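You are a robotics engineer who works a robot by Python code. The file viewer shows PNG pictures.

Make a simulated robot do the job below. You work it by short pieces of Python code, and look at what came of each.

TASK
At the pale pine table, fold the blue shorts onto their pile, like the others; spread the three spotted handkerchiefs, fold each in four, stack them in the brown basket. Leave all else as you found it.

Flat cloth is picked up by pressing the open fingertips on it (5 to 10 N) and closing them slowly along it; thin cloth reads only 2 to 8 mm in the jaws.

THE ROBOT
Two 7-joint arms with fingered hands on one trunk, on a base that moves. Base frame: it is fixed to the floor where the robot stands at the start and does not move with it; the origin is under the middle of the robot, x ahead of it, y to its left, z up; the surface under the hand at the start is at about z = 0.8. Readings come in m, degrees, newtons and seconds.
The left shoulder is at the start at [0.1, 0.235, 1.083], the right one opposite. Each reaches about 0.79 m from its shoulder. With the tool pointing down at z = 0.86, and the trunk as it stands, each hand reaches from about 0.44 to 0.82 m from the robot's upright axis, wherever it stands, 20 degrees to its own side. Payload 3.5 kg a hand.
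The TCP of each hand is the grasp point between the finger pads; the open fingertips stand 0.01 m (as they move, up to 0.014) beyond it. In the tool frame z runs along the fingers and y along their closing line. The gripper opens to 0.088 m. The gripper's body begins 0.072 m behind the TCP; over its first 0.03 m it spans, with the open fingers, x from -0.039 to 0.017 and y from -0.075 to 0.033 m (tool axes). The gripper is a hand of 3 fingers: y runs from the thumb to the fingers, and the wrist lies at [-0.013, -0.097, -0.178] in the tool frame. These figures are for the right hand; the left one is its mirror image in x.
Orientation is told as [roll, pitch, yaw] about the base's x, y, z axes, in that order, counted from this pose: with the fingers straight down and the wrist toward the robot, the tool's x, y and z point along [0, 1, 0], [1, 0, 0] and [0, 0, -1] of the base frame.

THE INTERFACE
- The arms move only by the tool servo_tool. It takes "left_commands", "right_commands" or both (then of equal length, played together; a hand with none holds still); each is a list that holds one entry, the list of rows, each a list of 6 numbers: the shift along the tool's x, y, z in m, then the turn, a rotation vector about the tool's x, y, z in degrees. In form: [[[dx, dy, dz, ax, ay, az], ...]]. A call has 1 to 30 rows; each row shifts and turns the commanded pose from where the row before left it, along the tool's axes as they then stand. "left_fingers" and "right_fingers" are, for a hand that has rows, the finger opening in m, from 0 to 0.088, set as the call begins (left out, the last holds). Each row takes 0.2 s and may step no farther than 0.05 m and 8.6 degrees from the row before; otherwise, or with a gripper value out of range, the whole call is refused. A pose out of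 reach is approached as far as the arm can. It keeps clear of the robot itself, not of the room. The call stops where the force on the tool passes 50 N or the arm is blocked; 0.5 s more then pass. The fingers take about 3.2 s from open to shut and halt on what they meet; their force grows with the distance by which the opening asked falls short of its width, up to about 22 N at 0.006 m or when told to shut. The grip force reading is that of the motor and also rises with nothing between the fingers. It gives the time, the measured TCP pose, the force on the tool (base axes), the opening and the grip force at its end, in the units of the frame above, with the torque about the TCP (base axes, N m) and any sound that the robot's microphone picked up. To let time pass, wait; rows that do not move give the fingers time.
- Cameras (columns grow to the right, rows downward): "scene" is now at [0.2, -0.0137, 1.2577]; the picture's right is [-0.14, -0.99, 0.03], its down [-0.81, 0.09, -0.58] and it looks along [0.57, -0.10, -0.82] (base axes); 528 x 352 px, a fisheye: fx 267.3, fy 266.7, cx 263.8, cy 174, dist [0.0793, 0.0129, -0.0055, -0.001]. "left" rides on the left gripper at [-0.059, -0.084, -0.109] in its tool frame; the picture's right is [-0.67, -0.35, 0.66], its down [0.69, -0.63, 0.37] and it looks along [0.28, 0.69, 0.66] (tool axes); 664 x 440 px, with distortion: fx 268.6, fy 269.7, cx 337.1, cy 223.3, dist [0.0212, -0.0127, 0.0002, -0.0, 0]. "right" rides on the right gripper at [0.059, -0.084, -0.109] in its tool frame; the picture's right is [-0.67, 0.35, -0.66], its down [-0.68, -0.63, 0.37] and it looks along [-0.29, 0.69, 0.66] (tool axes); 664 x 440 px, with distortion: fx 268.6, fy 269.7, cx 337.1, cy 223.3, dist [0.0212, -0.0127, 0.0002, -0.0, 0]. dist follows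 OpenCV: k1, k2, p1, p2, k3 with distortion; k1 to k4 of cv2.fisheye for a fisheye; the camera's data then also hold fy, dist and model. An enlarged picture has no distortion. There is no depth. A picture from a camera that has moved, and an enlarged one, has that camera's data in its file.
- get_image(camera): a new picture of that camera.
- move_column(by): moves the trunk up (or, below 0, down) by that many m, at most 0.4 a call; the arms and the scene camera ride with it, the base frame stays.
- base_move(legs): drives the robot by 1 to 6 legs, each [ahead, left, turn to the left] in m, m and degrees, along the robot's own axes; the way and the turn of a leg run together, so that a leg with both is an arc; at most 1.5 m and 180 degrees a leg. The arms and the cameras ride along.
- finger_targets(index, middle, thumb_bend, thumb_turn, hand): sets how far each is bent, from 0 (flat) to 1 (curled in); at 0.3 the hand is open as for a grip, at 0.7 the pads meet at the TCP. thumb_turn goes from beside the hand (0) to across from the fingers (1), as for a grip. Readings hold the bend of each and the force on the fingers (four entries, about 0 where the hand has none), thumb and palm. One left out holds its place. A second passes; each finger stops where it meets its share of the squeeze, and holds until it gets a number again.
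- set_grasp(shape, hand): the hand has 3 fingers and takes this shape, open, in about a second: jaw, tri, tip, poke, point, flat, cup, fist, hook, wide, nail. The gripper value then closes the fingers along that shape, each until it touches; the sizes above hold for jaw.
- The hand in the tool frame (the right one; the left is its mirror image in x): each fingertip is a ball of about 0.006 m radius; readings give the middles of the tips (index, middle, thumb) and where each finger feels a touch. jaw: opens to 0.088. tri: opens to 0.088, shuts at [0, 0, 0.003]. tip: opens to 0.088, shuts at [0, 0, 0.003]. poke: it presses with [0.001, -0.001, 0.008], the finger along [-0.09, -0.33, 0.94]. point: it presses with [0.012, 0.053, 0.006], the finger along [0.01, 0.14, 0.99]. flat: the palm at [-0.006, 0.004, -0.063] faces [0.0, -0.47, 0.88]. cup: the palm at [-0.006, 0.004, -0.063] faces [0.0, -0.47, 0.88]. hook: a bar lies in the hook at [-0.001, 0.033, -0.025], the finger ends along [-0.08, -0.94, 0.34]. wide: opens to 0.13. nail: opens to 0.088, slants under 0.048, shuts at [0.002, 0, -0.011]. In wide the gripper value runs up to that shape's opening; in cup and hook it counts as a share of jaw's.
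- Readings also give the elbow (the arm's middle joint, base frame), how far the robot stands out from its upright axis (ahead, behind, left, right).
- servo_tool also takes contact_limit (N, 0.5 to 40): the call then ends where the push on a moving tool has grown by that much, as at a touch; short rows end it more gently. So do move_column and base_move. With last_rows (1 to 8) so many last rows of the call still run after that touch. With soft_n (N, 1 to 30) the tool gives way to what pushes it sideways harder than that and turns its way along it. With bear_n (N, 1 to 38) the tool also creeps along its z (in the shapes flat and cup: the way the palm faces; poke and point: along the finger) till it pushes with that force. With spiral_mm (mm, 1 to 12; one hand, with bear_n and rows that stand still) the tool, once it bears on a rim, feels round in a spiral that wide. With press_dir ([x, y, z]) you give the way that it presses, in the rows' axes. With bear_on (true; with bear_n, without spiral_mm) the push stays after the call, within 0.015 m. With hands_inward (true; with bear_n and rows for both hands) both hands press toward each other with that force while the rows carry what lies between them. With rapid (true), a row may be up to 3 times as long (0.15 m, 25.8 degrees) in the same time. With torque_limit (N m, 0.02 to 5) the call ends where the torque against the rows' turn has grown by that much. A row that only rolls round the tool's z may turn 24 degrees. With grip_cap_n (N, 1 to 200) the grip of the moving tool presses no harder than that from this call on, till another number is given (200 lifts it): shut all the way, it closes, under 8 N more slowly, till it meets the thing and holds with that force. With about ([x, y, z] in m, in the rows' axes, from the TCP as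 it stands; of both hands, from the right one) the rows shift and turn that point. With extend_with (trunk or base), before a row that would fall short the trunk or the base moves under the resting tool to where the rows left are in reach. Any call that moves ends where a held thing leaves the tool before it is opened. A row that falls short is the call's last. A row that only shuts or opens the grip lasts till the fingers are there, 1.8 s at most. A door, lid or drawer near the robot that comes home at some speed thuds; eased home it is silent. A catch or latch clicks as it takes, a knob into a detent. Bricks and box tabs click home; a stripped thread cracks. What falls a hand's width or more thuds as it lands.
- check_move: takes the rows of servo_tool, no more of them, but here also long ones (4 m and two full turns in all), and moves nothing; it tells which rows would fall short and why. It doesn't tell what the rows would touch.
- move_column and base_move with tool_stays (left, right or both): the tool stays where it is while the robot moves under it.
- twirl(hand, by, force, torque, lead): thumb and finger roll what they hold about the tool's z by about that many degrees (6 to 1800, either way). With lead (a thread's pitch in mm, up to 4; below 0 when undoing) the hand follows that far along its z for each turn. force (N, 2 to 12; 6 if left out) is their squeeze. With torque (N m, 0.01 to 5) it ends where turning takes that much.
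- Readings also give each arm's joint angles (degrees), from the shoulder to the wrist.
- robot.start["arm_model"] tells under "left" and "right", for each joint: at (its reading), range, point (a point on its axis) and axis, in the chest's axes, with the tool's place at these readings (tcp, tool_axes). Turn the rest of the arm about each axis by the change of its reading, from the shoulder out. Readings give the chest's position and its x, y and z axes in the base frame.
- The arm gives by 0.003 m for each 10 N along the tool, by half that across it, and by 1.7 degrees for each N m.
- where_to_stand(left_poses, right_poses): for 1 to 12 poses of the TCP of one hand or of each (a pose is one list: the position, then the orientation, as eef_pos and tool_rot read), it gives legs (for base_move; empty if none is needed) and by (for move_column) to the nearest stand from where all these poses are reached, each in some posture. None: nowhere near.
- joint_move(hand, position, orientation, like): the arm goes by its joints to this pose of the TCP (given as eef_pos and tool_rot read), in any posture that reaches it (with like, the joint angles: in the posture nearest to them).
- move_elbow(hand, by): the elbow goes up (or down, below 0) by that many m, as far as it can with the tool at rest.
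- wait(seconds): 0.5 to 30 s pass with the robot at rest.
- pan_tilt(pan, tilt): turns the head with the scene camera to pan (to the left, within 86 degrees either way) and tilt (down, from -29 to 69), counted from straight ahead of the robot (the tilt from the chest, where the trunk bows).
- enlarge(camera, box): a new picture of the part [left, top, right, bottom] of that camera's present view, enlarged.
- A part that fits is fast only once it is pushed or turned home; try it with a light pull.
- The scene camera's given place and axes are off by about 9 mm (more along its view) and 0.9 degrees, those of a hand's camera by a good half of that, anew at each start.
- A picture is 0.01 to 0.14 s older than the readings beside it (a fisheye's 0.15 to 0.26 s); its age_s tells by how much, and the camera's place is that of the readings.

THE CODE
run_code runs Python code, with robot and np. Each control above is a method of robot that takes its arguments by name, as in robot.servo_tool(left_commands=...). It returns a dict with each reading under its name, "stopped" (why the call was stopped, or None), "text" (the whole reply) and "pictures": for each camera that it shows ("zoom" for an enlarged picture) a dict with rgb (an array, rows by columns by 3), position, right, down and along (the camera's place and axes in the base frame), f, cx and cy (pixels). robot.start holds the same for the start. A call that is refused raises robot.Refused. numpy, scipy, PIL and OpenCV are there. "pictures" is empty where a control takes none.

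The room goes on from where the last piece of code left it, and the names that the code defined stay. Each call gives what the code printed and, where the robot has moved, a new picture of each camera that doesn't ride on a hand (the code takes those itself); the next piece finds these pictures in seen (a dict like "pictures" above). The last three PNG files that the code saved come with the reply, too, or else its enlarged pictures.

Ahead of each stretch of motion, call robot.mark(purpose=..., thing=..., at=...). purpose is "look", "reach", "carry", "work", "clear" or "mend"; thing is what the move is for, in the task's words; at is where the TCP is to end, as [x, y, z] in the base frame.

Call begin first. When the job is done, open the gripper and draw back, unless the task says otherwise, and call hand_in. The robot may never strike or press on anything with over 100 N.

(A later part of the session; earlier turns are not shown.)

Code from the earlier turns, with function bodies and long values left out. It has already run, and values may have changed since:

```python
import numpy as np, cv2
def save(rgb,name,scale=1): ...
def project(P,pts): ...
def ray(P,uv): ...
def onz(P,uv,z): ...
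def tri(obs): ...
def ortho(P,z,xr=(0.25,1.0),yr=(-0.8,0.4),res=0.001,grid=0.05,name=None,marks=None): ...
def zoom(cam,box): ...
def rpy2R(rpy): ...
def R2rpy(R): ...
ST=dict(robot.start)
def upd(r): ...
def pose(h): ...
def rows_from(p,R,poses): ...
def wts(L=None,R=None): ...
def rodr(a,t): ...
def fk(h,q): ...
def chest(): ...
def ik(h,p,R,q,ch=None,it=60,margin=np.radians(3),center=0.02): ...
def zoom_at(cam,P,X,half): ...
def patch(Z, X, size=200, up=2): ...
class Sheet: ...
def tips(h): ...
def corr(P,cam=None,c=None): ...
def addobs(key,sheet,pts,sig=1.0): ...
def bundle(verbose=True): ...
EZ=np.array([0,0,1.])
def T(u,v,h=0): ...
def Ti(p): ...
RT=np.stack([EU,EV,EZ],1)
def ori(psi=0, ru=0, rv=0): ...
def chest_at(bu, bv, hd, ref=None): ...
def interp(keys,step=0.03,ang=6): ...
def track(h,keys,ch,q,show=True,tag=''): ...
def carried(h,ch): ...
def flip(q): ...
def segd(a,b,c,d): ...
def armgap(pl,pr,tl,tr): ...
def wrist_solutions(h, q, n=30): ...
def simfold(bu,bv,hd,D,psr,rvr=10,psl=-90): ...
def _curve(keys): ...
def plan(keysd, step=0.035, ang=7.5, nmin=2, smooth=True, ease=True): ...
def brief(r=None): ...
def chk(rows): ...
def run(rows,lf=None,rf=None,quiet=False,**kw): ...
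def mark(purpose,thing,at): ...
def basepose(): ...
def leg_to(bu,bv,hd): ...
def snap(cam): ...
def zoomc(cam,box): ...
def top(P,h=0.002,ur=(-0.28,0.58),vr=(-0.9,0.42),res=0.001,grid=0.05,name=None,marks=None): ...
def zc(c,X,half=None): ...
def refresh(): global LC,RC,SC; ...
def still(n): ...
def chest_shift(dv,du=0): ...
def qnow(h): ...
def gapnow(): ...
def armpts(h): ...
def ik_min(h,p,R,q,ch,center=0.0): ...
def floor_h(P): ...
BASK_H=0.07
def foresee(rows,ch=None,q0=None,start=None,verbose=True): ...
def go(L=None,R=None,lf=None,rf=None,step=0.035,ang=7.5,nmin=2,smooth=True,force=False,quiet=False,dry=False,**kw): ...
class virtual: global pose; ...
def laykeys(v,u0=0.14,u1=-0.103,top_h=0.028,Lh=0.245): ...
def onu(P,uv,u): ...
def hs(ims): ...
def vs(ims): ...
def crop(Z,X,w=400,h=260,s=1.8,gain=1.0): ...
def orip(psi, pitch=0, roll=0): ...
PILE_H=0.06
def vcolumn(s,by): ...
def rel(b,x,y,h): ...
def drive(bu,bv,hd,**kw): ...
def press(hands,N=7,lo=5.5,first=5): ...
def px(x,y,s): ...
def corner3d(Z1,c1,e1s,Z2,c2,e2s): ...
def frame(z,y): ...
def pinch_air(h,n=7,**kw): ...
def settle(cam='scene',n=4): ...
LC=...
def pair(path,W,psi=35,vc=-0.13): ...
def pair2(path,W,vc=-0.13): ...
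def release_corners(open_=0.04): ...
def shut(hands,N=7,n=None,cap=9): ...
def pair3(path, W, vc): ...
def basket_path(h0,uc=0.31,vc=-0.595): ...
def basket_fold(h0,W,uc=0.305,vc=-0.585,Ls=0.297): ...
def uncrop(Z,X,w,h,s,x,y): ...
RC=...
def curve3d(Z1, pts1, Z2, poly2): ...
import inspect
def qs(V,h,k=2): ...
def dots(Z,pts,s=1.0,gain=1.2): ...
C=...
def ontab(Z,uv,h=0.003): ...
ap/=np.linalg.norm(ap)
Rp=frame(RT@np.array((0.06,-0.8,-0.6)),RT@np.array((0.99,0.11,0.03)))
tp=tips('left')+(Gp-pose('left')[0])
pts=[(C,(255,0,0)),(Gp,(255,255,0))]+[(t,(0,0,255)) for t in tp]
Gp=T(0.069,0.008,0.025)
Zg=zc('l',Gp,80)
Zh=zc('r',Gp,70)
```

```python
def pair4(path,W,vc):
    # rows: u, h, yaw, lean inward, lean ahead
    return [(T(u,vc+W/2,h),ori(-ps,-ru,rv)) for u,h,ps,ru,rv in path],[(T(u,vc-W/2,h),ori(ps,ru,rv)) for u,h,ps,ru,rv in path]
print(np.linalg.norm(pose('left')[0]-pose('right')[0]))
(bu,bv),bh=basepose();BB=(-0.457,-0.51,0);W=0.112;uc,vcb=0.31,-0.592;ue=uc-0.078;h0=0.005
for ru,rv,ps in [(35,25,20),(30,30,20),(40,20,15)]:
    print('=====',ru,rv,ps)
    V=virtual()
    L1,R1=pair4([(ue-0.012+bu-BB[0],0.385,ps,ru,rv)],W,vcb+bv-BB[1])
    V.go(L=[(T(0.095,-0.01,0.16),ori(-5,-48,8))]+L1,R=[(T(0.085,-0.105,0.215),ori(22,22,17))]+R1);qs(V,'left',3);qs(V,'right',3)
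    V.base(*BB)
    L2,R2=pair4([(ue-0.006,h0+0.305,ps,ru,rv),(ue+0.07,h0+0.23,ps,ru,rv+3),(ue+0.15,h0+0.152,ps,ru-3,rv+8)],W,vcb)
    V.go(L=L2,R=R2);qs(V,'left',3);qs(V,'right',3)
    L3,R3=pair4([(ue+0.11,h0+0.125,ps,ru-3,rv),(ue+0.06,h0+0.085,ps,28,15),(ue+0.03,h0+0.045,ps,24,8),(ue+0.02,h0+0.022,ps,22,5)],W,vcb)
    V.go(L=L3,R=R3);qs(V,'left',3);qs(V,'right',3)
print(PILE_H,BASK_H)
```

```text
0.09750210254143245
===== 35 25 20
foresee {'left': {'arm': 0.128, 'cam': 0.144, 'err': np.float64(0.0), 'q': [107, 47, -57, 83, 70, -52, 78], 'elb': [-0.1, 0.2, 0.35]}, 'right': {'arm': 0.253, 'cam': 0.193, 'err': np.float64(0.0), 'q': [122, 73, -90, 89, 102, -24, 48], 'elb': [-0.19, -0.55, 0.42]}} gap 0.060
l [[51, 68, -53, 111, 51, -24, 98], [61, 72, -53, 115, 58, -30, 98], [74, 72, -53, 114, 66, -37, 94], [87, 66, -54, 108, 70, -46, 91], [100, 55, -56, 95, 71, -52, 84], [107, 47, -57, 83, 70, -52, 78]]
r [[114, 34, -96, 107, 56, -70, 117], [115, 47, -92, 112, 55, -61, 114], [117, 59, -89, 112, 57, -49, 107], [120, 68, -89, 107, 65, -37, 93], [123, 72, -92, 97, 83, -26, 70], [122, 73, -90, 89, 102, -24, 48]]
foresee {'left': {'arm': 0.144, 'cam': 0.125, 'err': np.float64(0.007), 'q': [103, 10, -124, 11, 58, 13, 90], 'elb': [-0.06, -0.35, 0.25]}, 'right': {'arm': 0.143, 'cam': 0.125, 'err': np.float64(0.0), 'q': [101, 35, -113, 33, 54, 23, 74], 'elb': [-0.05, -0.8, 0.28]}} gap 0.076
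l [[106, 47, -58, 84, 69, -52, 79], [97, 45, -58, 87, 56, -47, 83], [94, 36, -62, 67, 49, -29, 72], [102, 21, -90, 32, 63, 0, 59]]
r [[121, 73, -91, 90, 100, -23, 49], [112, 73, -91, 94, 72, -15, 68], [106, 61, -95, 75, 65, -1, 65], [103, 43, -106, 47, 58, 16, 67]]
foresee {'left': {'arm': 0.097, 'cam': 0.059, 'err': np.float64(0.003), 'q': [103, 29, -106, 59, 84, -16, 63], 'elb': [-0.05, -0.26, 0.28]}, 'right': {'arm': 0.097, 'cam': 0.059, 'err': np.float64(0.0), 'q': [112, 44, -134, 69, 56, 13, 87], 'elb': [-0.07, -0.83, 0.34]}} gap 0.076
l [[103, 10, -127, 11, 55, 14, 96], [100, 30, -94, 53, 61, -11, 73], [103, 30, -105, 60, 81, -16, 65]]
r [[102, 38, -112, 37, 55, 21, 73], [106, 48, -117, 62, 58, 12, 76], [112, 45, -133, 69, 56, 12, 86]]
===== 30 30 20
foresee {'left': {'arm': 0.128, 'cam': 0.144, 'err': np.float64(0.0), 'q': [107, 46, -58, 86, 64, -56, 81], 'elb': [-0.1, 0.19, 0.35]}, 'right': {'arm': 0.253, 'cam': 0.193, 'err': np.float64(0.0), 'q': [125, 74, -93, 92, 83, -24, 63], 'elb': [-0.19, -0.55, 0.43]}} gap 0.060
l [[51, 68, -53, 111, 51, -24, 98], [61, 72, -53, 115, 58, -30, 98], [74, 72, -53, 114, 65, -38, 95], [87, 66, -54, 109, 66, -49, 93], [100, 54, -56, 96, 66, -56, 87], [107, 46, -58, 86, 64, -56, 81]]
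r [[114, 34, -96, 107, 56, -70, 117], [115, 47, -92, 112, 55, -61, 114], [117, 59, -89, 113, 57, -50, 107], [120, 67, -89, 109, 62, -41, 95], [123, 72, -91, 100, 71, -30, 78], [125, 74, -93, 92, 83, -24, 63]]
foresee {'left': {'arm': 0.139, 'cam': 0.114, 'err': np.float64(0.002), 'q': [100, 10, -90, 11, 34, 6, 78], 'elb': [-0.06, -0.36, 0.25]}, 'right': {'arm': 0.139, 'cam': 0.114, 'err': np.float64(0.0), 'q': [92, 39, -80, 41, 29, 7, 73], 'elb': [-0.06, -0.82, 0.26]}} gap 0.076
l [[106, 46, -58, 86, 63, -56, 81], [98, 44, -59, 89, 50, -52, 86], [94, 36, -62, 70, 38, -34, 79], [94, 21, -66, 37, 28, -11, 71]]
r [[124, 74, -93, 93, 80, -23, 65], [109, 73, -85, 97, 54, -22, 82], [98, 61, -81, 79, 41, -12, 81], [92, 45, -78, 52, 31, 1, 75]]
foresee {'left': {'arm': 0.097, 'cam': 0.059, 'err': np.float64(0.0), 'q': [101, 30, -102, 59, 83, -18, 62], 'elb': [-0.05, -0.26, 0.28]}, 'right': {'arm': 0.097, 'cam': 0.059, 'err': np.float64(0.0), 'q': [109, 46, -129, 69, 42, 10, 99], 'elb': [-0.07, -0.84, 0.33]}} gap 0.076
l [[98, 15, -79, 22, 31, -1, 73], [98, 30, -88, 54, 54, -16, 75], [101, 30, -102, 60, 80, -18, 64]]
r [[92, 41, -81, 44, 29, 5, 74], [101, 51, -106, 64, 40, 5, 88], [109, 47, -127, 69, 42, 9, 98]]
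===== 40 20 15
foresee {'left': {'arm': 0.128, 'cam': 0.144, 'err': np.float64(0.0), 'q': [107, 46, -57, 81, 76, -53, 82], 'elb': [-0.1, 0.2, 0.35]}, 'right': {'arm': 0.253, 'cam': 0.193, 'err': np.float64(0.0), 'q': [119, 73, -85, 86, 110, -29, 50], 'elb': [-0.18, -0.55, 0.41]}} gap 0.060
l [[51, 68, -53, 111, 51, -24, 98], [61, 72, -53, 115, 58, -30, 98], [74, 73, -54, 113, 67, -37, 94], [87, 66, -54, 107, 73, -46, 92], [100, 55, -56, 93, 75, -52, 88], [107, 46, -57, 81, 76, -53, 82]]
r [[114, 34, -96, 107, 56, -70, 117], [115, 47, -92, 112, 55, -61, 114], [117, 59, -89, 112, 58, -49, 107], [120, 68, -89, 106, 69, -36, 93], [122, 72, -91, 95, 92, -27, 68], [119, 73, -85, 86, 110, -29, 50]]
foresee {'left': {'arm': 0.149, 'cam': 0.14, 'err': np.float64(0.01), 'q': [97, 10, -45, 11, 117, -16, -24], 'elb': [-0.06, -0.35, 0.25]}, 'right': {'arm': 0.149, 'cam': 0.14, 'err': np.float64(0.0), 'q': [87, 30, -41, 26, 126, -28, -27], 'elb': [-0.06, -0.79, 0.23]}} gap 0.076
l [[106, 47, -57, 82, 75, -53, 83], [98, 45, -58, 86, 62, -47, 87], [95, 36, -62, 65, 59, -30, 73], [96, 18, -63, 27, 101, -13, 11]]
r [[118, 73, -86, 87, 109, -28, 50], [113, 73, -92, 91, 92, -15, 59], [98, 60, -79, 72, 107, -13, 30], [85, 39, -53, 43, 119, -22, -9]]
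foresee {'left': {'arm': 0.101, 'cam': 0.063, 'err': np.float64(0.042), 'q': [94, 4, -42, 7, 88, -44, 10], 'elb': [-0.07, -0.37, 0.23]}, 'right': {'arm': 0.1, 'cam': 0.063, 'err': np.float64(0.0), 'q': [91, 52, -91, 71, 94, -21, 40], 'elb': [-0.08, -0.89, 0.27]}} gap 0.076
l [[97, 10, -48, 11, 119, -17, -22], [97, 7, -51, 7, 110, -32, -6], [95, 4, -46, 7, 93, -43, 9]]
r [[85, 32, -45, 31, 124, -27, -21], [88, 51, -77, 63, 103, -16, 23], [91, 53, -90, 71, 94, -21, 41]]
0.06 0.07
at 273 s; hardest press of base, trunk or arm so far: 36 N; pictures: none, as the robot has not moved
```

```python
def jl(V,h):
    q=np.degrees(np.array([s[0] for s in V.last[h]]));d=np.abs(np.diff(q,axis=0));return dict(len=int(d.max(1).sum()),mx=int(d.max()),j4=int(q[:,3].min()),j6=(int(q[:,5].min()),int(q[:,5].max())),err=round(float(max(s[4] for s in V.last[h])),3))
ue=0.226;W=0.11;vcb=-0.588;BB=(-0.457,-0.515,-1)
for (ps,ru,rv),(ru2,rv2) in [((20,30,30),(28,40)),((25,25,30),(20,42)),((25,20,35),(15,45)),((20,25,25),(22,30)),((25,25,45),(22,52)),((30,10,35),(10,40))]:
    V=virtual()
    L1,R1=pair4([(ue-0.012+bu-BB[0],0.385,ps,ru,rv)],W,vcb+bv-BB[1])
    V.go(L=[(T(0.095,-0.01,0.16),ori(-5,-48,8))]+L1,R=[(T(0.085,-0.105,0.215),ori(22,22,17))]+R1,verbose=False)
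    V.base(*BB)
    L2,R2=pair4([(ue-0.006,h0+0.305,ps,ru,rv),(ue+0.07,h0+0.23,ps,(ru+ru2)/2,(rv+rv2)/2),(ue+0.14,h0+0.16,ps,ru2,rv2)],W,vcb)
    ok=V.go(L=L2,R=R2,verbose=False);print((ps,ru,rv,ru2,rv2),ok,'\n out',jl(V,'left'),jl(V,'right'))
    L3,R3=pair4([(ue+0.11,h0+0.12,ps,ru2,rv2-10),(ue+0.06,h0+0.08,ps,22,16),(ue+0.03,h0+0.045,ps,20,8),(ue+0.02,h0+0.022,ps,18,4)],W,vcb)
    ok=V.go(L=L3,R=R3,verbose=False);print(' back',ok,jl(V,'left'),jl(V,'right'))
```

```text
(20, 30, 30, 28, 40) True 
 out {'len': 67, 'mx': 9, 'j4': 41, 'j6': (-56, -12), 'err': 0.0} {'len': 76, 'mx': 8, 'j4': 49, 'j6': (-24, 0), 'err': 0.0}
 back True {'len': 65, 'mx': 12, 'j4': 43, 'j6': (-28, -13), 'err': 0.0} {'len': 65, 'mx': 13, 'j4': 51, 'j6': (-1, 8), 'err': 0.0}
(25, 25, 30, 20, 42) True 
 out {'len': 65, 'mx': 9, 'j4': 42, 'j6': (-56, -15), 'err': 0.0} {'len': 76, 'mx': 9, 'j4': 51, 'j6': (-25, -3), 'err': 0.0}
 back True {'len': 67, 'mx': 12, 'j4': 44, 'j6': (-26, -16), 'err': 0.0} {'len': 63, 'mx': 13, 'j4': 53, 'j6': (-4, 13), 'err': 0.0}
(25, 20, 35, 15, 45) True 
 out {'len': 65, 'mx': 9, 'j4': 44, 'j6': (-60, -20), 'err': 0.0} {'len': 71, 'mx': 8, 'j4': 54, 'j6': (-29, -9), 'err': 0.0}
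 back True {'len': 75, 'mx': 12, 'j4': 46, 'j6': (-26, -21), 'err': 0.0} {'len': 63, 'mx': 11, 'j4': 55, 'j6': (-11, 12), 'err': 0.0}
(20, 25, 25, 22, 30) True 
 out {'len': 68, 'mx': 10, 'j4': 34, 'j6': (-61, -17), 'err': 0.0} {'len': 79, 'mx': 13, 'j4': 44, 'j6': (-33, 11), 'err': 0.0}
 back True {'len': 43, 'mx': 12, 'j4': 35, 'j6': (-38, -18), 'err': 0.0} {'len': 60, 'mx': 14, 'j4': 45, 'j6': (1, 15), 'err': 0.0}
(25, 25, 45, 22, 52) True 
 out {'len': 78, 'mx': 11, 'j4': 43, 'j6': (-57, -12), 'err': 0.0} {'len': 74, 'mx': 10, 'j4': 52, 'j6': (-31, -1), 'err': 0.0}
 back True {'len': 123, 'mx': 17, 'j4': 45, 'j6': (-22, 8), 'err': 0.0} {'len': 79, 'mx': 13, 'j4': 54, 'j6': (-8, 10), 'err': 0.0}
(30, 10, 35, 10, 40) True 
 out {'len': 64, 'mx': 9, 'j4': 40, 'j6': (-64, -19), 'err': 0.0} {'len': 70, 'mx': 8, 'j4': 51, 'j6': (-35, -5), 'err': 0.0}
 back True {'len': 51, 'mx': 9, 'j4': 42, 'j6': (-28, -20), 'err': 0.0} {'len': 48, 'mx': 10, 'j4': 52, 'j6': (-5, 19), 'err': 0.0}
at 273 s; hardest press of base, trunk or arm so far: 36 N; pictures: none, as the robot has not moved
```

```python
ps,ru,rv=20,30,30
L1,R1=pair4([(ue-0.012+bu-BB[0],0.385,ps,ru,rv)],W,vcb+bv-BB[1])
mark('carry','green handkerchief',L1[-1][0])
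go(L=[(T(0.095,-0.015,0.155),ori(-5,-48,8))]+L1,R=[(T(0.085,-0.105,0.215),ori(22,20,20))]+R1,step=0.03)
refresh()
X=(pose('left')[0]+pose('right')[0])/2-0.15*EZ
Za=zc('s',X,110)
save(Za['rgb'],'a.png',1.6);save(hs([LC['rgb'],RC['rgb']]),'b.png',1.15)
```

```text
l uvh [ 0.1827 -0.1461  0.3859] rpy [-21.2 -37.6 -12.3] F [-1.7, -3.2, -0.5] open 0.0 grip 8.5 ff [0.0, 0.0, 0.1, 0.0, 0.0, 0.0] q [106  48 -56  89  64 -59  82]
r uvh [ 0.1828 -0.2555  0.3862] rpy [ 21.4 -37.6  12.6] F [-0.8, 5.7, 0.5] open 0.0 grip 9.3 ff [0.0, 0.0, 0.0, 0.1, 0.0, 0.0] q [126  74 -93  95  79 -25  69]
t 276.4 base [0.0842, -0.1306, -7.5] chest [0.1301, -0.1393, 1.0775]
   left joints allow a turn about the tool's z of : [20.0, -90.0]
   right joints allow a turn about the tool's z of : [120.0, 0.0]
   hardest press of base, trunk or arm so far : 36 N
   stops so far : 2
at 277 s; hardest press of base, trunk or arm so far: 36 N; pictures: scene, a.png, b.png
```

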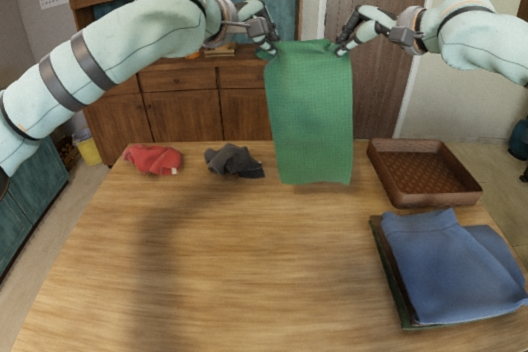

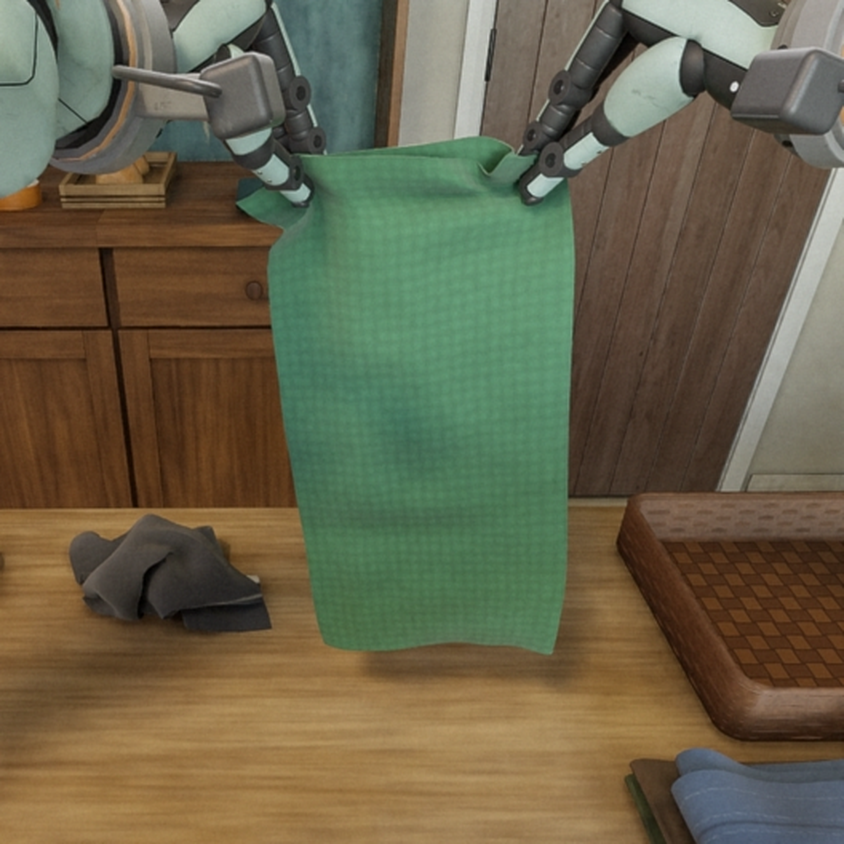

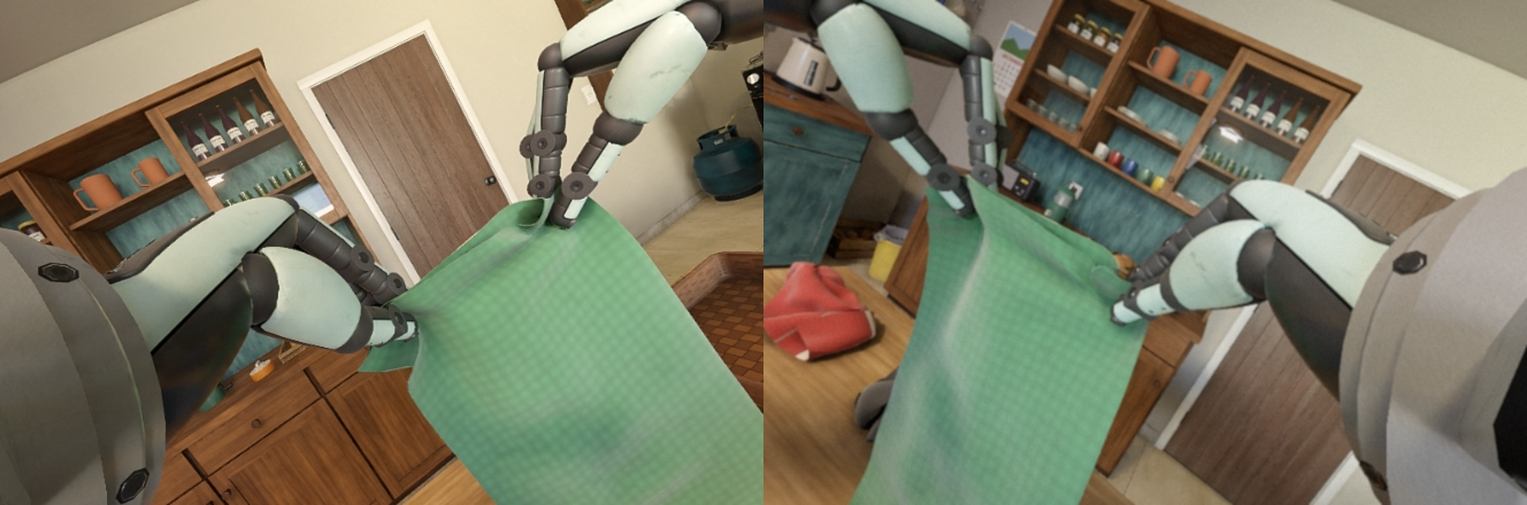

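```python
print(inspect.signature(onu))
def atu(Z,uv,u):
    d=RT.T@ray(Z,uv)[0];p=Ti(Z['position']);return p+(u-p[0])/d[0]*d
print(atu(Za,px(325,647,1.6),0.185),atu(Za,px(553,654,1.6),0.185))
BB=(-0.465,-0.515,-0.5)
mark('carry','green handkerchief',T(ue-0.015,vcb+W/2,0.385))
drive(*BB);brief()
refresh()
X=T(0.3,-0.59,0.08)
Za=zc('s',X,110)
save(Za['rgb'],'a.png',1.6)
top(SC,0.005,(0.1,0.52),(-0.82,-0.36),0.0005,0.02,'t.png')
```

```text
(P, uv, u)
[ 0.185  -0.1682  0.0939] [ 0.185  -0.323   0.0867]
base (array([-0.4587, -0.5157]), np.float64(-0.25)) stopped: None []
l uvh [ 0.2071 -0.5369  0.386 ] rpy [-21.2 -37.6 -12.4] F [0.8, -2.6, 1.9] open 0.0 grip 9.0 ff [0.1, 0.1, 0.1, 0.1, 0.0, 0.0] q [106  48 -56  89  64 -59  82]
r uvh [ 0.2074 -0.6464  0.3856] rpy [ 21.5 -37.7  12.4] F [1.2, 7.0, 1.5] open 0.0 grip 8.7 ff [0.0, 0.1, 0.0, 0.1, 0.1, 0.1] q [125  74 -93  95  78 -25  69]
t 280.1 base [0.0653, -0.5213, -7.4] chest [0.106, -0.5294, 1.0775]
at 281 s; hardest press of base, trunk or arm so far: 36 N; pictures: scene, a.png, t.png
```

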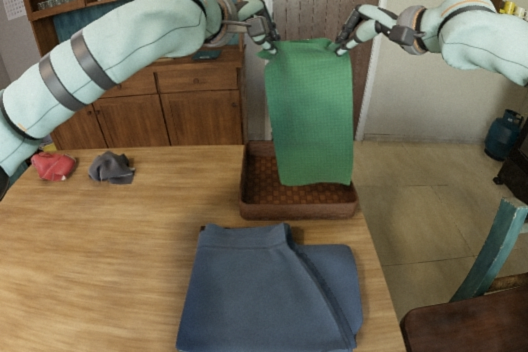

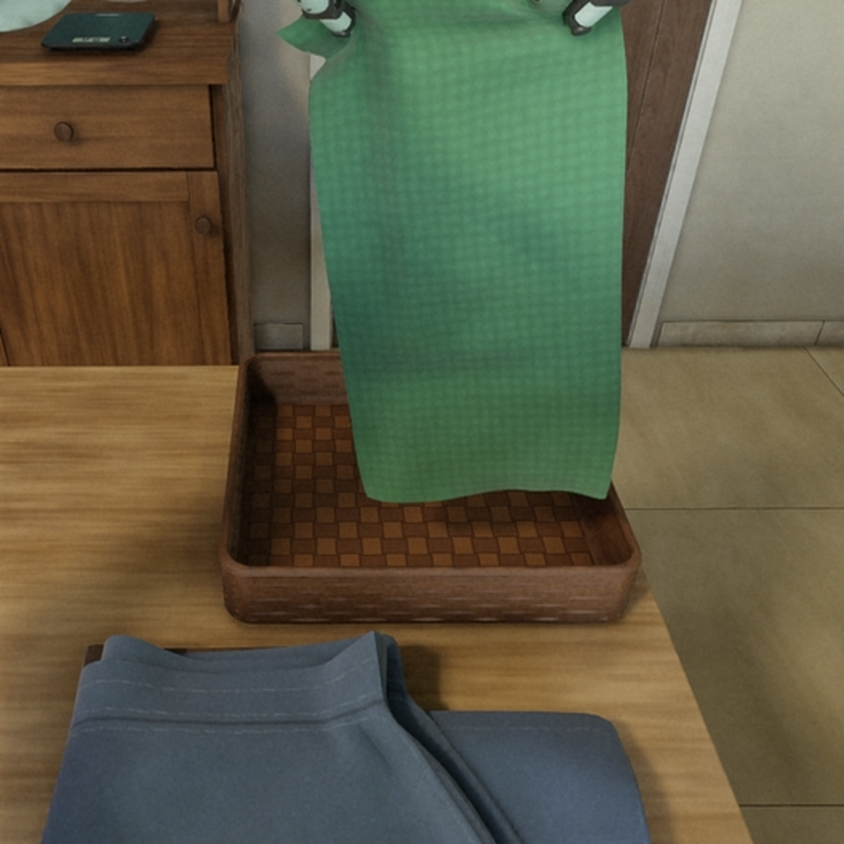

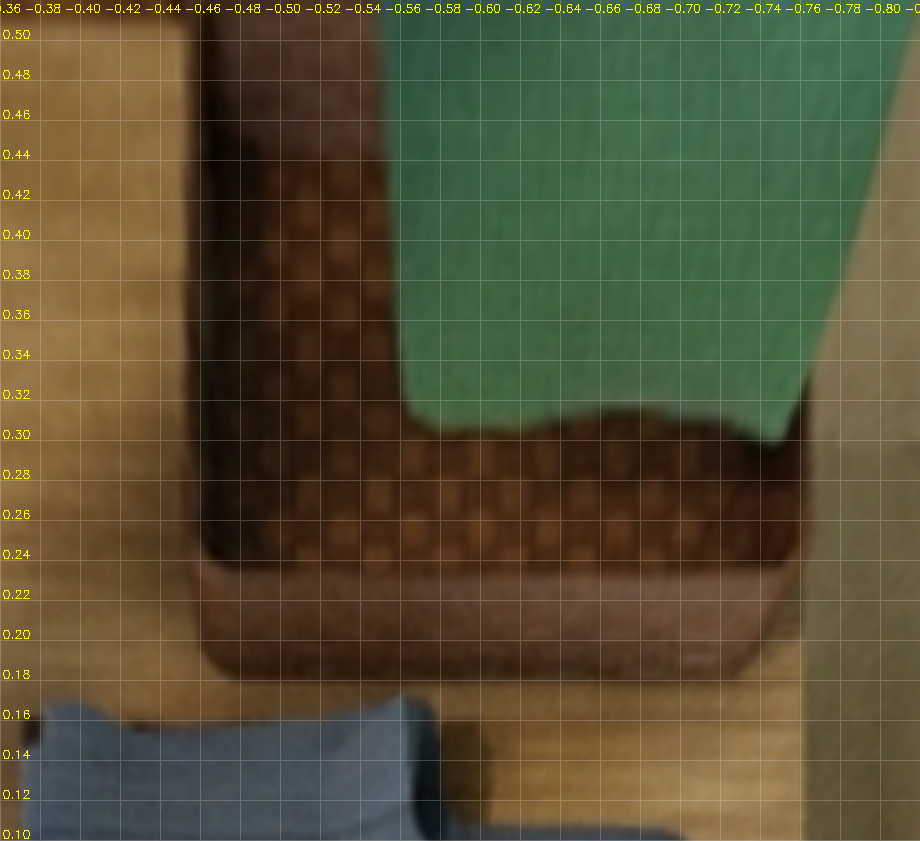

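```python
Za=zc('s',T(0.21,-0.6,0.24),100);Zl=zc('l',T(0.207,-0.58,0.36),130);Zr=zc('r',T(0.207,-0.62,0.36),130)
save(Za['rgb'],'a.png',1.6);save(hs([Zl['rgb'],Zr['rgb']]),'b.png',1.15)
for Z in (LC,RC): print([np.round(project(Z,T(0.21,v,0.09))[0]) for v in(-0.558,-0.713)])
```

```text
[array([553., 569.]), array([672., 436.])]
[array([ 58., 508.]), array([202., 651.])]
at 281 s; hardest press of base, trunk or arm so far: 36 N; pictures: a.png, b.png
```

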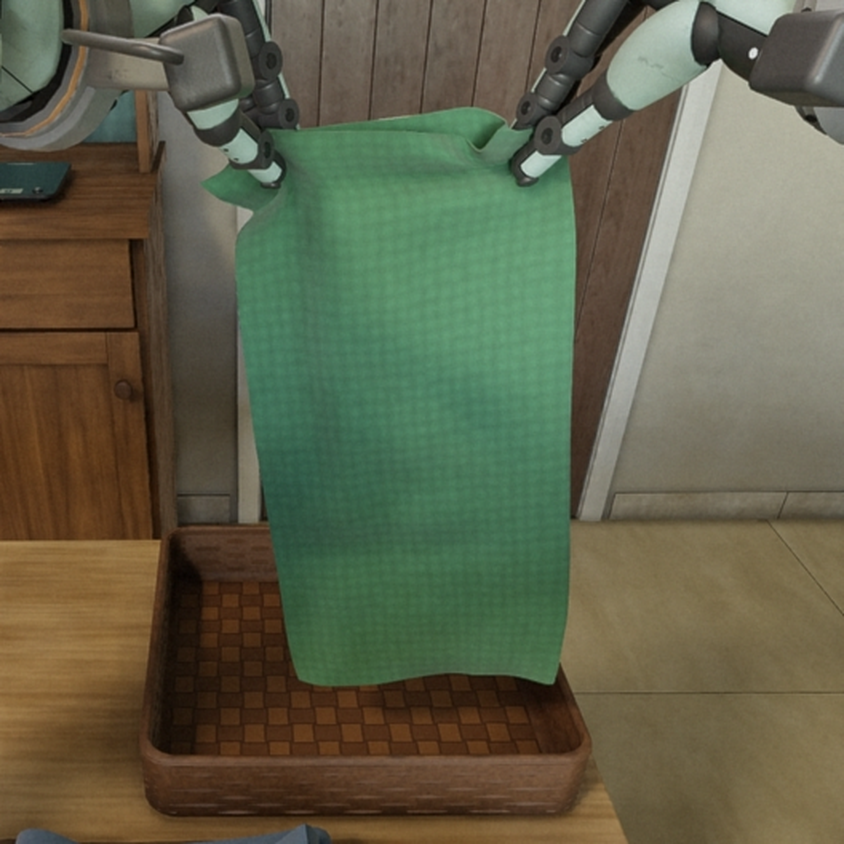

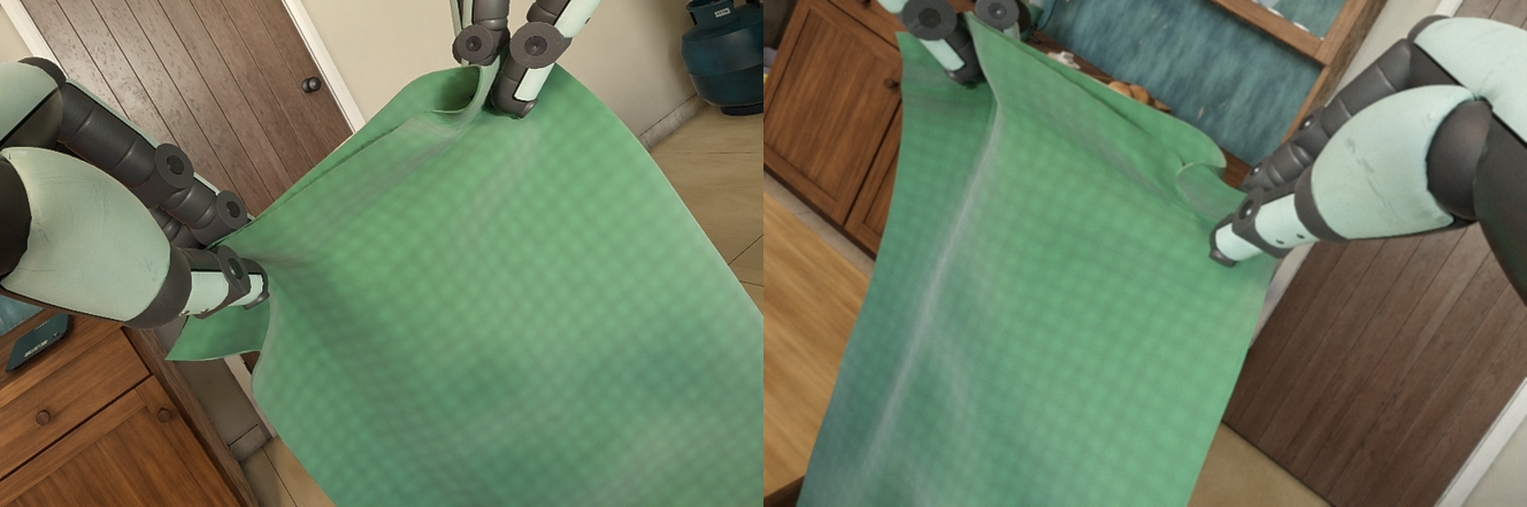

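```python
for nm,pts in [('left',[(203,183),(237,245),(243,340),(262,480),(283,600),(300,682)]),('right',[(568,160),(576,240),(572,400),(570,560),(565,640),(554,684)]),('top',[(297,130),(470,108),(450,135)])]:
    print(nm,[np.round(atu(Za,px(x,y,1.6),0.207)[1:],3).tolist() for x,y in pts])
# stereo of the right (fold) edge and left edge
for o in curve3d(Zl,[px(x,y,1.15) for x,y in [(600,105),(660,170),(710,240),(760,310)]],Za,[px(x,y,1.6) for x,y in [(568,160),(576,240),(572,400),(570,560)]]): print('R',o)
for o in curve3d(Zr,[px(x-664*1.15,y,1.15) for x,y in [(897,180),(875,270),(840,370),(800,495)]],Za,[px(x,y,1.6) for x,y in [(237,245),(243,340),(262,480),(283,600),(300,682)]]): print('L',o)
```

```text
left [[-0.508, 0.374], [-0.522, 0.348], [-0.525, 0.306], [-0.535, 0.232], [-0.548, 0.155], [-0.56, 0.094]]
right [[-0.661, 0.382], [-0.671, 0.35], [-0.685, 0.275], [-0.704, 0.181], [-0.713, 0.125], [-0.713, 0.091]]
top [[-0.547, 0.394], [-0.617, 0.401], [-0.61, 0.392]]
R (array([ 0.1924, -0.6623,  0.3653]), 0.3)
R (array([ 0.1873, -0.6674,  0.3382]), 0.4)
R (array([ 0.1863, -0.673 ,  0.3081]), 0.4)
R (array([ 0.1849, -0.6785,  0.2766]), 0.3)
L (array([ 0.2121, -0.5236,  0.3257]), 0.5)
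L (array([ 0.2166, -0.5275,  0.2874]), 0.5)
L (array([ 0.2164, -0.5328,  0.244 ]), 0.9)
L (array([ 0.2159, -0.5416,  0.1884]), 0.2)
at 281 s; hardest press of base, trunk or arm so far: 36 N; pictures: none, as the robot has not moved
```

```python
def pair5(path,W,vc):
    # rows: u, h, yaw, lean inward, lean ahead, right hand's offset in u and h
    return [(T(u,vc+W/2,h),ori(-ps,-ru,rv)) for u,h,ps,ru,rv,du,dh in path],[(T(u+du,vc-W/2,h+dh),ori(ps,ru,rv)) for u,h,ps,ru,rv,du,dh in path]
ue=0.232;vcb=-0.602;h0=0.005
L2,R2=pair5([(ue-0.012,0.372,20,32,28,0.006,-0.012),(ue-0.006,h0+0.312,20,34,28,0.01,-0.016)],W,vcb)
mark('work','green handkerchief',T(ue+0.015,vcb+W/2,0.027))
go(L=L2,R=R2,step=0.02)
refresh()
Za=zc('s',T(0.23,-0.6,0.15),90)
save(Za['rgb'],'a.png',1.6);save(hs([LC['rgb'],RC['rgb']]),'b.png',1.15)
```

```text
l uvh [ 0.2251 -0.5475  0.3173] rpy [-25.9 -36.8 -11. ] F [1.0, -0.7, 2.0] open 0.0 grip 8.6 ff [0.0, 0.0, 0.0, 0.1, 0.0, 0.0] q [ 97  44 -55  88  54 -51  84]
r uvh [ 0.2354 -0.6552  0.3035] rpy [ 26.  -37.   11.3] F [0.0, 5.8, 2.8] open 0.0 grip 9.0 ff [0.0, 0.1, 0.0, 0.0, 0.0, 0.0] q [109  71 -86  92  65 -16  72]
t 283.0 base [0.0653, -0.5213, -7.4] chest [0.1061, -0.5284, 1.0775]
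   left joints allow a turn about the tool's z of : [20.0, -90.0]
   right joints allow a turn about the tool's z of : [130.0, 0.0]
   hardest press of base, trunk or arm so far : 36 N
   stops so far : 2
at 284 s; hardest press of base, trunk or arm so far: 36 N; pictures: scene, a.png, b.png
```

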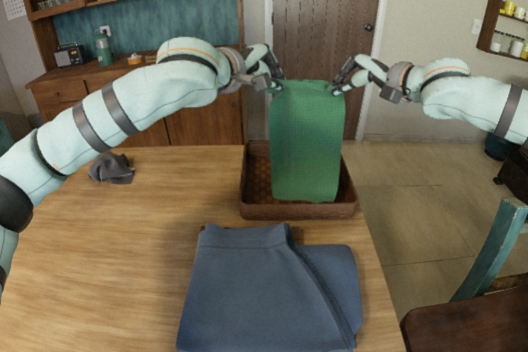

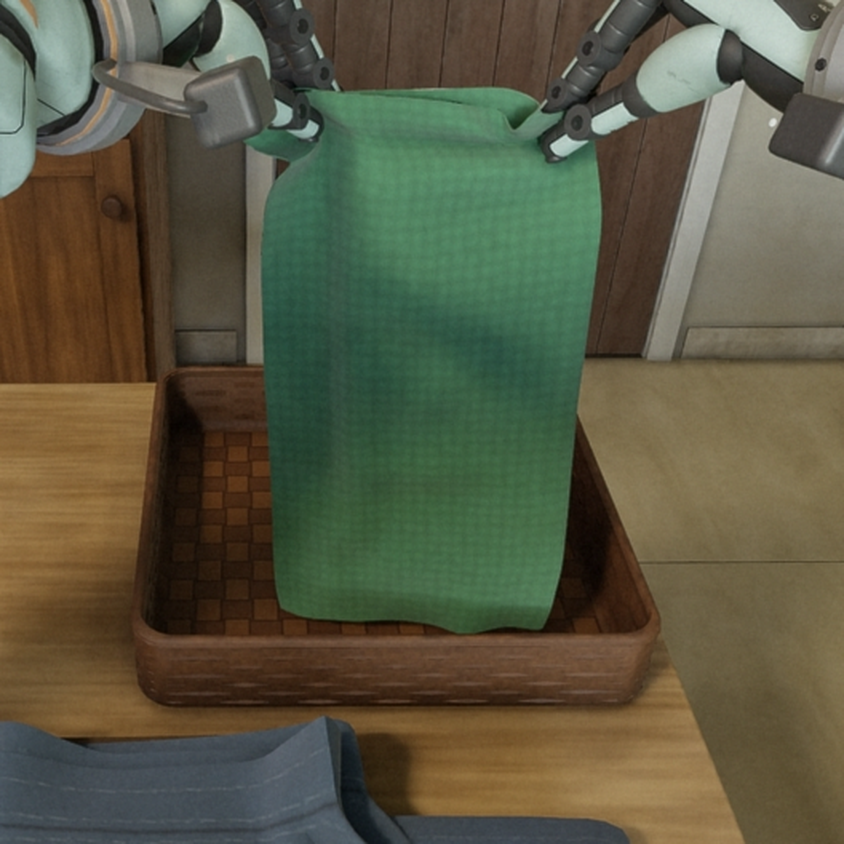

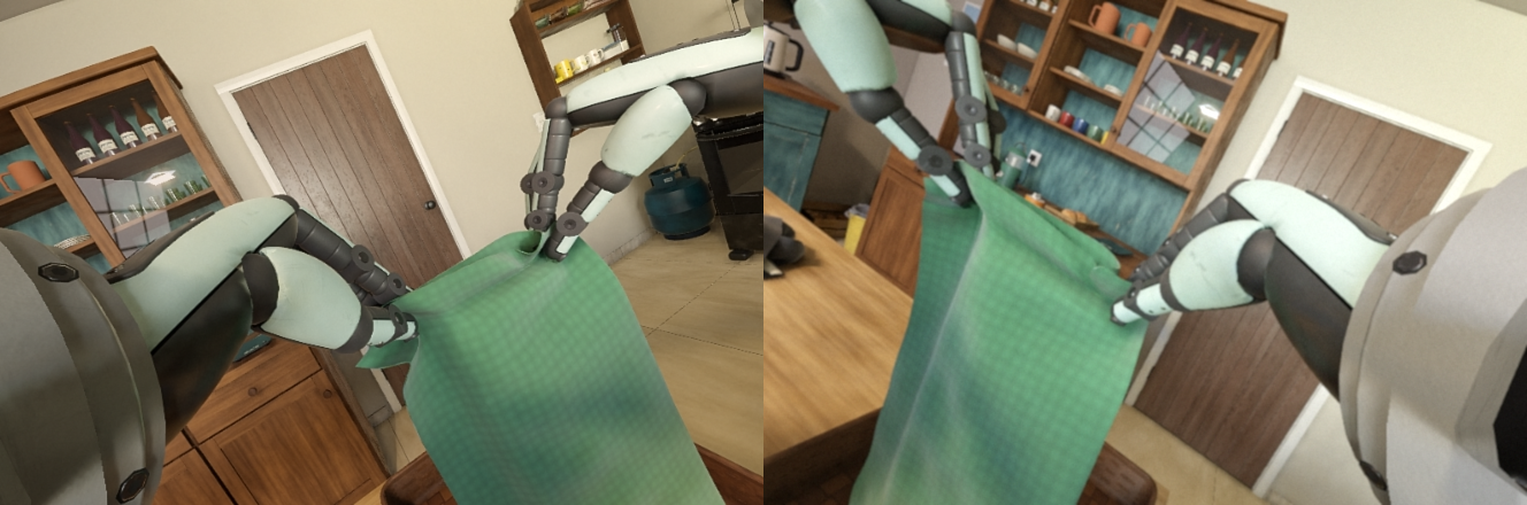

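```python
print([np.round(ontab(Za,px(x,y,1.6),0.017),3).tolist() for x,y in [(281,609),(330,620),(400,623),(460,633),(543,628)]])
def pair6(path,W,vc):
    # rows: u, h, left yaw, right yaw, lean inward, lean ahead, right hand's offset in u and h
    return [(T(u,vc+W/2,h),ori(pl_,-ru,rv)) for u,h,pl_,pr_,ru,rv,du,dh in path],[(T(u+du,vc-W/2,h+dh),ori(pr_,ru,rv)) for u,h,pl_,pr_,ru,rv,du,dh in path]
L2,R2=pair6([(ue+0.008,h0+0.29,-15,18,33,29,0.008,-0.016),(ue+0.075,h0+0.232,-10,15,31,34,0.005,-0.016),(ue+0.142,h0+0.167,-10,15,29,38,0.002,-0.016)],W,vcb)
go(L=L2,R=R2,step=0.018)
refresh()
Za=zc('s',T(0.3,-0.6,0.06),70)
save(Za['rgb'],'a.png',1.6);save(hs([LC['rgb'],RC['rgb']]),'b.png',1.15)
```

```text
[[0.242, -0.542, 0.017], [0.233, -0.57, 0.017], [0.23, -0.61, 0.017], [0.222, -0.643, 0.017], [0.226, -0.691, 0.017]]
l uvh [ 0.3775 -0.5489  0.1741] rpy [-27.  -41.1  -0.1] F [-2.5, -3.6, -1.7] open 0.0 grip 8.8 ff [0.1, 0.0, 0.0, 0.0, 0.1, 0.0] q [ 96  14 -60  26  22 -12  79]
r uvh [ 0.3769 -0.6581  0.1555] rpy [ 23.  -42.9   5.8] F [-0.2, 5.2, 3.3] open 0.0 grip 8.9 ff [0.0, 0.0, 0.1, 0.0, 0.1, 0.0] q [ 91  40 -77  43  37   3  70]
t 287.3 base [0.0653, -0.5213, -7.4] chest [0.1072, -0.5287, 1.0767]
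   left joints allow a turn about the tool's z of : [0.0, -30.0]
   right joints allow a turn about the tool's z of : [80.0, -20.0]
   hardest press of base, trunk or arm so far : 36 N
   stops so far : 2
at 288 s; hardest press of base, trunk or arm so far: 36 N; pictures: scene, a.png, b.png
```

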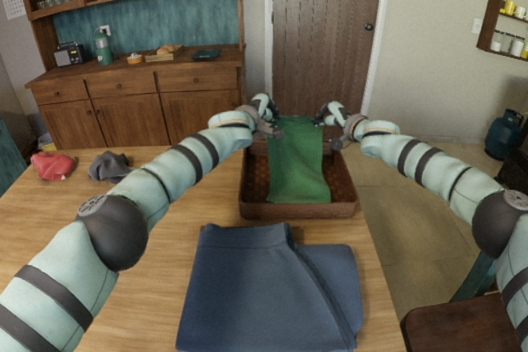

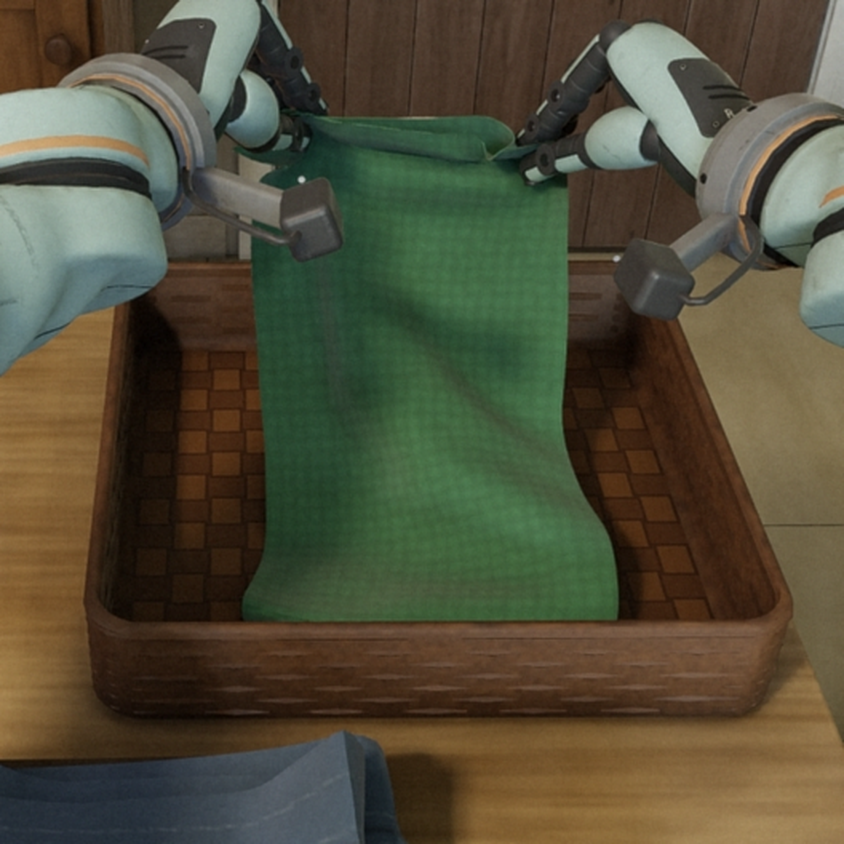

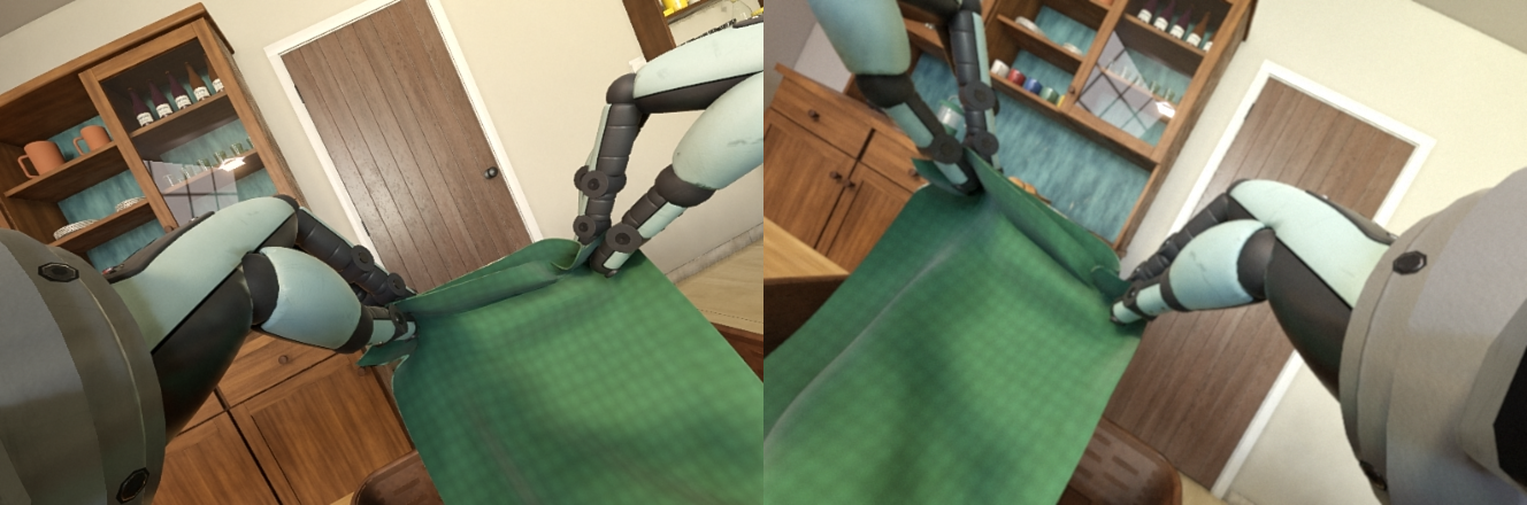

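```python
def atv(Z,uv,v):
    d=RT.T@ray(Z,uv)[0];p=Ti(Z['position']);return p+(v-p[1])/d[1]*d
print(Ti(Za['position']))
E=[(568,200),(567,300),(562,400),(568,455),(585,497),(605,525),(615,560),(619,610)]
for v in(-0.675,-0.685,-0.695): print(v,[np.round(atv(Za,px(x,y,1.6),v)[[0,2]],3).tolist() for x,y in E])
for o in curve3d(LC,[px(x,y,1.15) for x,y in [(660,268),(700,305),(740,345),(762,368)]],Za,[px(x,y,1.6) for x,y in [(568,170)]+E]): print('R',o)
for o in curve3d(RC,[px(x-664*1.15,y,1.15) for x,y in [(905,205),(860,262),(815,320),(766,380)]],Za,[px(x,y,1.6) for x,y in [(252,200),(252,260),(258,360),(265,460),(266,540),(245,595)]]): print('L',o)
Zb=zc('s',T(0.27,-0.61,0.02),44);save(np.clip(Zb['rgb']*1.5,0,255),'a.png',1.8)
```

```text
[-0.2353 -0.5208  0.4787]
-0.675 [[0.382, 0.128], [0.356, 0.09], [0.337, 0.047], [0.311, 0.035], [0.273, 0.042], [0.239, 0.056], [0.217, 0.056], [0.2, 0.044]]
-0.685 [[0.422, 0.105], [0.394, 0.065], [0.374, 0.019], [0.346, 0.006], [0.306, 0.013], [0.269, 0.028], [0.247, 0.028], [0.229, 0.016]]
-0.695 [[0.462, 0.082], [0.433, 0.04], [0.411, -0.009], [0.382, -0.023], [0.339, -0.015], [0.3, 0.001], [0.276, 0.001], [0.257, -0.012]]
R (array([ 0.3585, -0.6691,  0.1418]), 0.1)
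R (array([ 0.3466, -0.669 ,  0.1254]), 0.5)
R (array([ 0.3365, -0.669 ,  0.1095]), 0.6)
R (array([ 0.3314, -0.6691,  0.101 ]), 0.1)
L (array([ 0.3711, -0.53  ,  0.1391]), 4.8)
L (array([ 0.3632, -0.5299,  0.1054]), 0.6)
L (array([ 0.3542, -0.5314,  0.075 ]), 0.1)
L (array([ 0.3439, -0.5331,  0.0469]), 0.4)
at 288 s; hardest press of base, trunk or arm so far: 36 N; pictures: a.png
```

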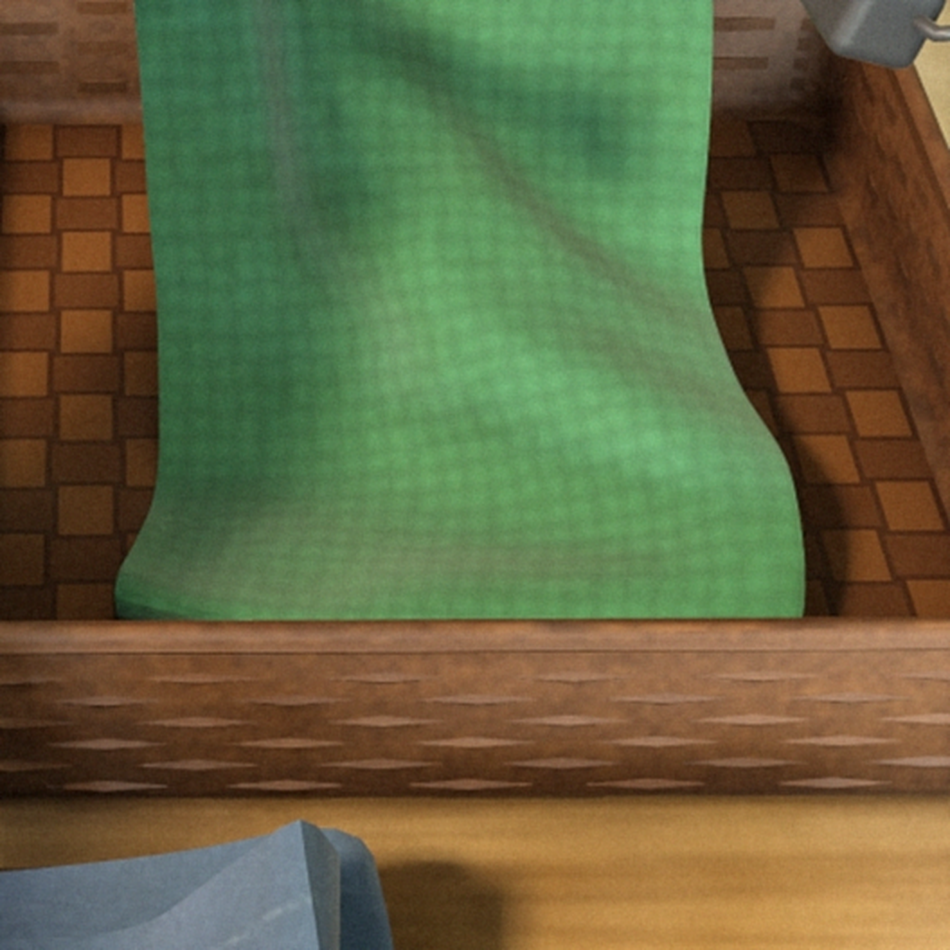

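```python
L2,R2=pair6([(0.384,0.232,-10,15,29,40,0.002,-0.016)],W,vcb)
mark('mend','green handkerchief',L2[-1][0])
go(L=L2,R=R2,step=0.015)
refresh()
Za=zc('s',T(0.3,-0.6,0.06),70);Zb=zc('s',T(0.27,-0.61,0.02),44)
save(np.clip(Zb['rgb']*1.5,0,255),'a.png',1.8)
```

```text
l uvh [ 0.3844 -0.5474  0.2311] rpy [-27.2 -43.    0.9] F [1.2, -1.5, -1.8] open 0.0 grip 9.2 ff [0.0, 0.0, 0.0, 0.1, 0.0, 0.0] q [102  16 -64  25  34 -14  74]
r uvh [ 0.3862 -0.6561  0.2153] rpy [ 22.9 -45.4   5.1] F [-0.4, 4.8, 0.5] open 0.0 grip 8.8 ff [0.0, 0.0, 0.0, 0.0, 0.0, 0.1] q [ 98  41 -82  43  39   2  74]
t 289.2 base [0.0653, -0.5213, -7.4] chest [0.1073, -0.5289, 1.0767]
   left joints allow a turn about the tool's z of : [0.0, -20.0]
   right joints allow a turn about the tool's z of : [80.0, -10.0]
   hardest press of base, trunk or arm so far : 36 N
   stops so far : 2
at 290 s; hardest press of base, trunk or arm so far: 36 N; pictures: scene, a.png
```

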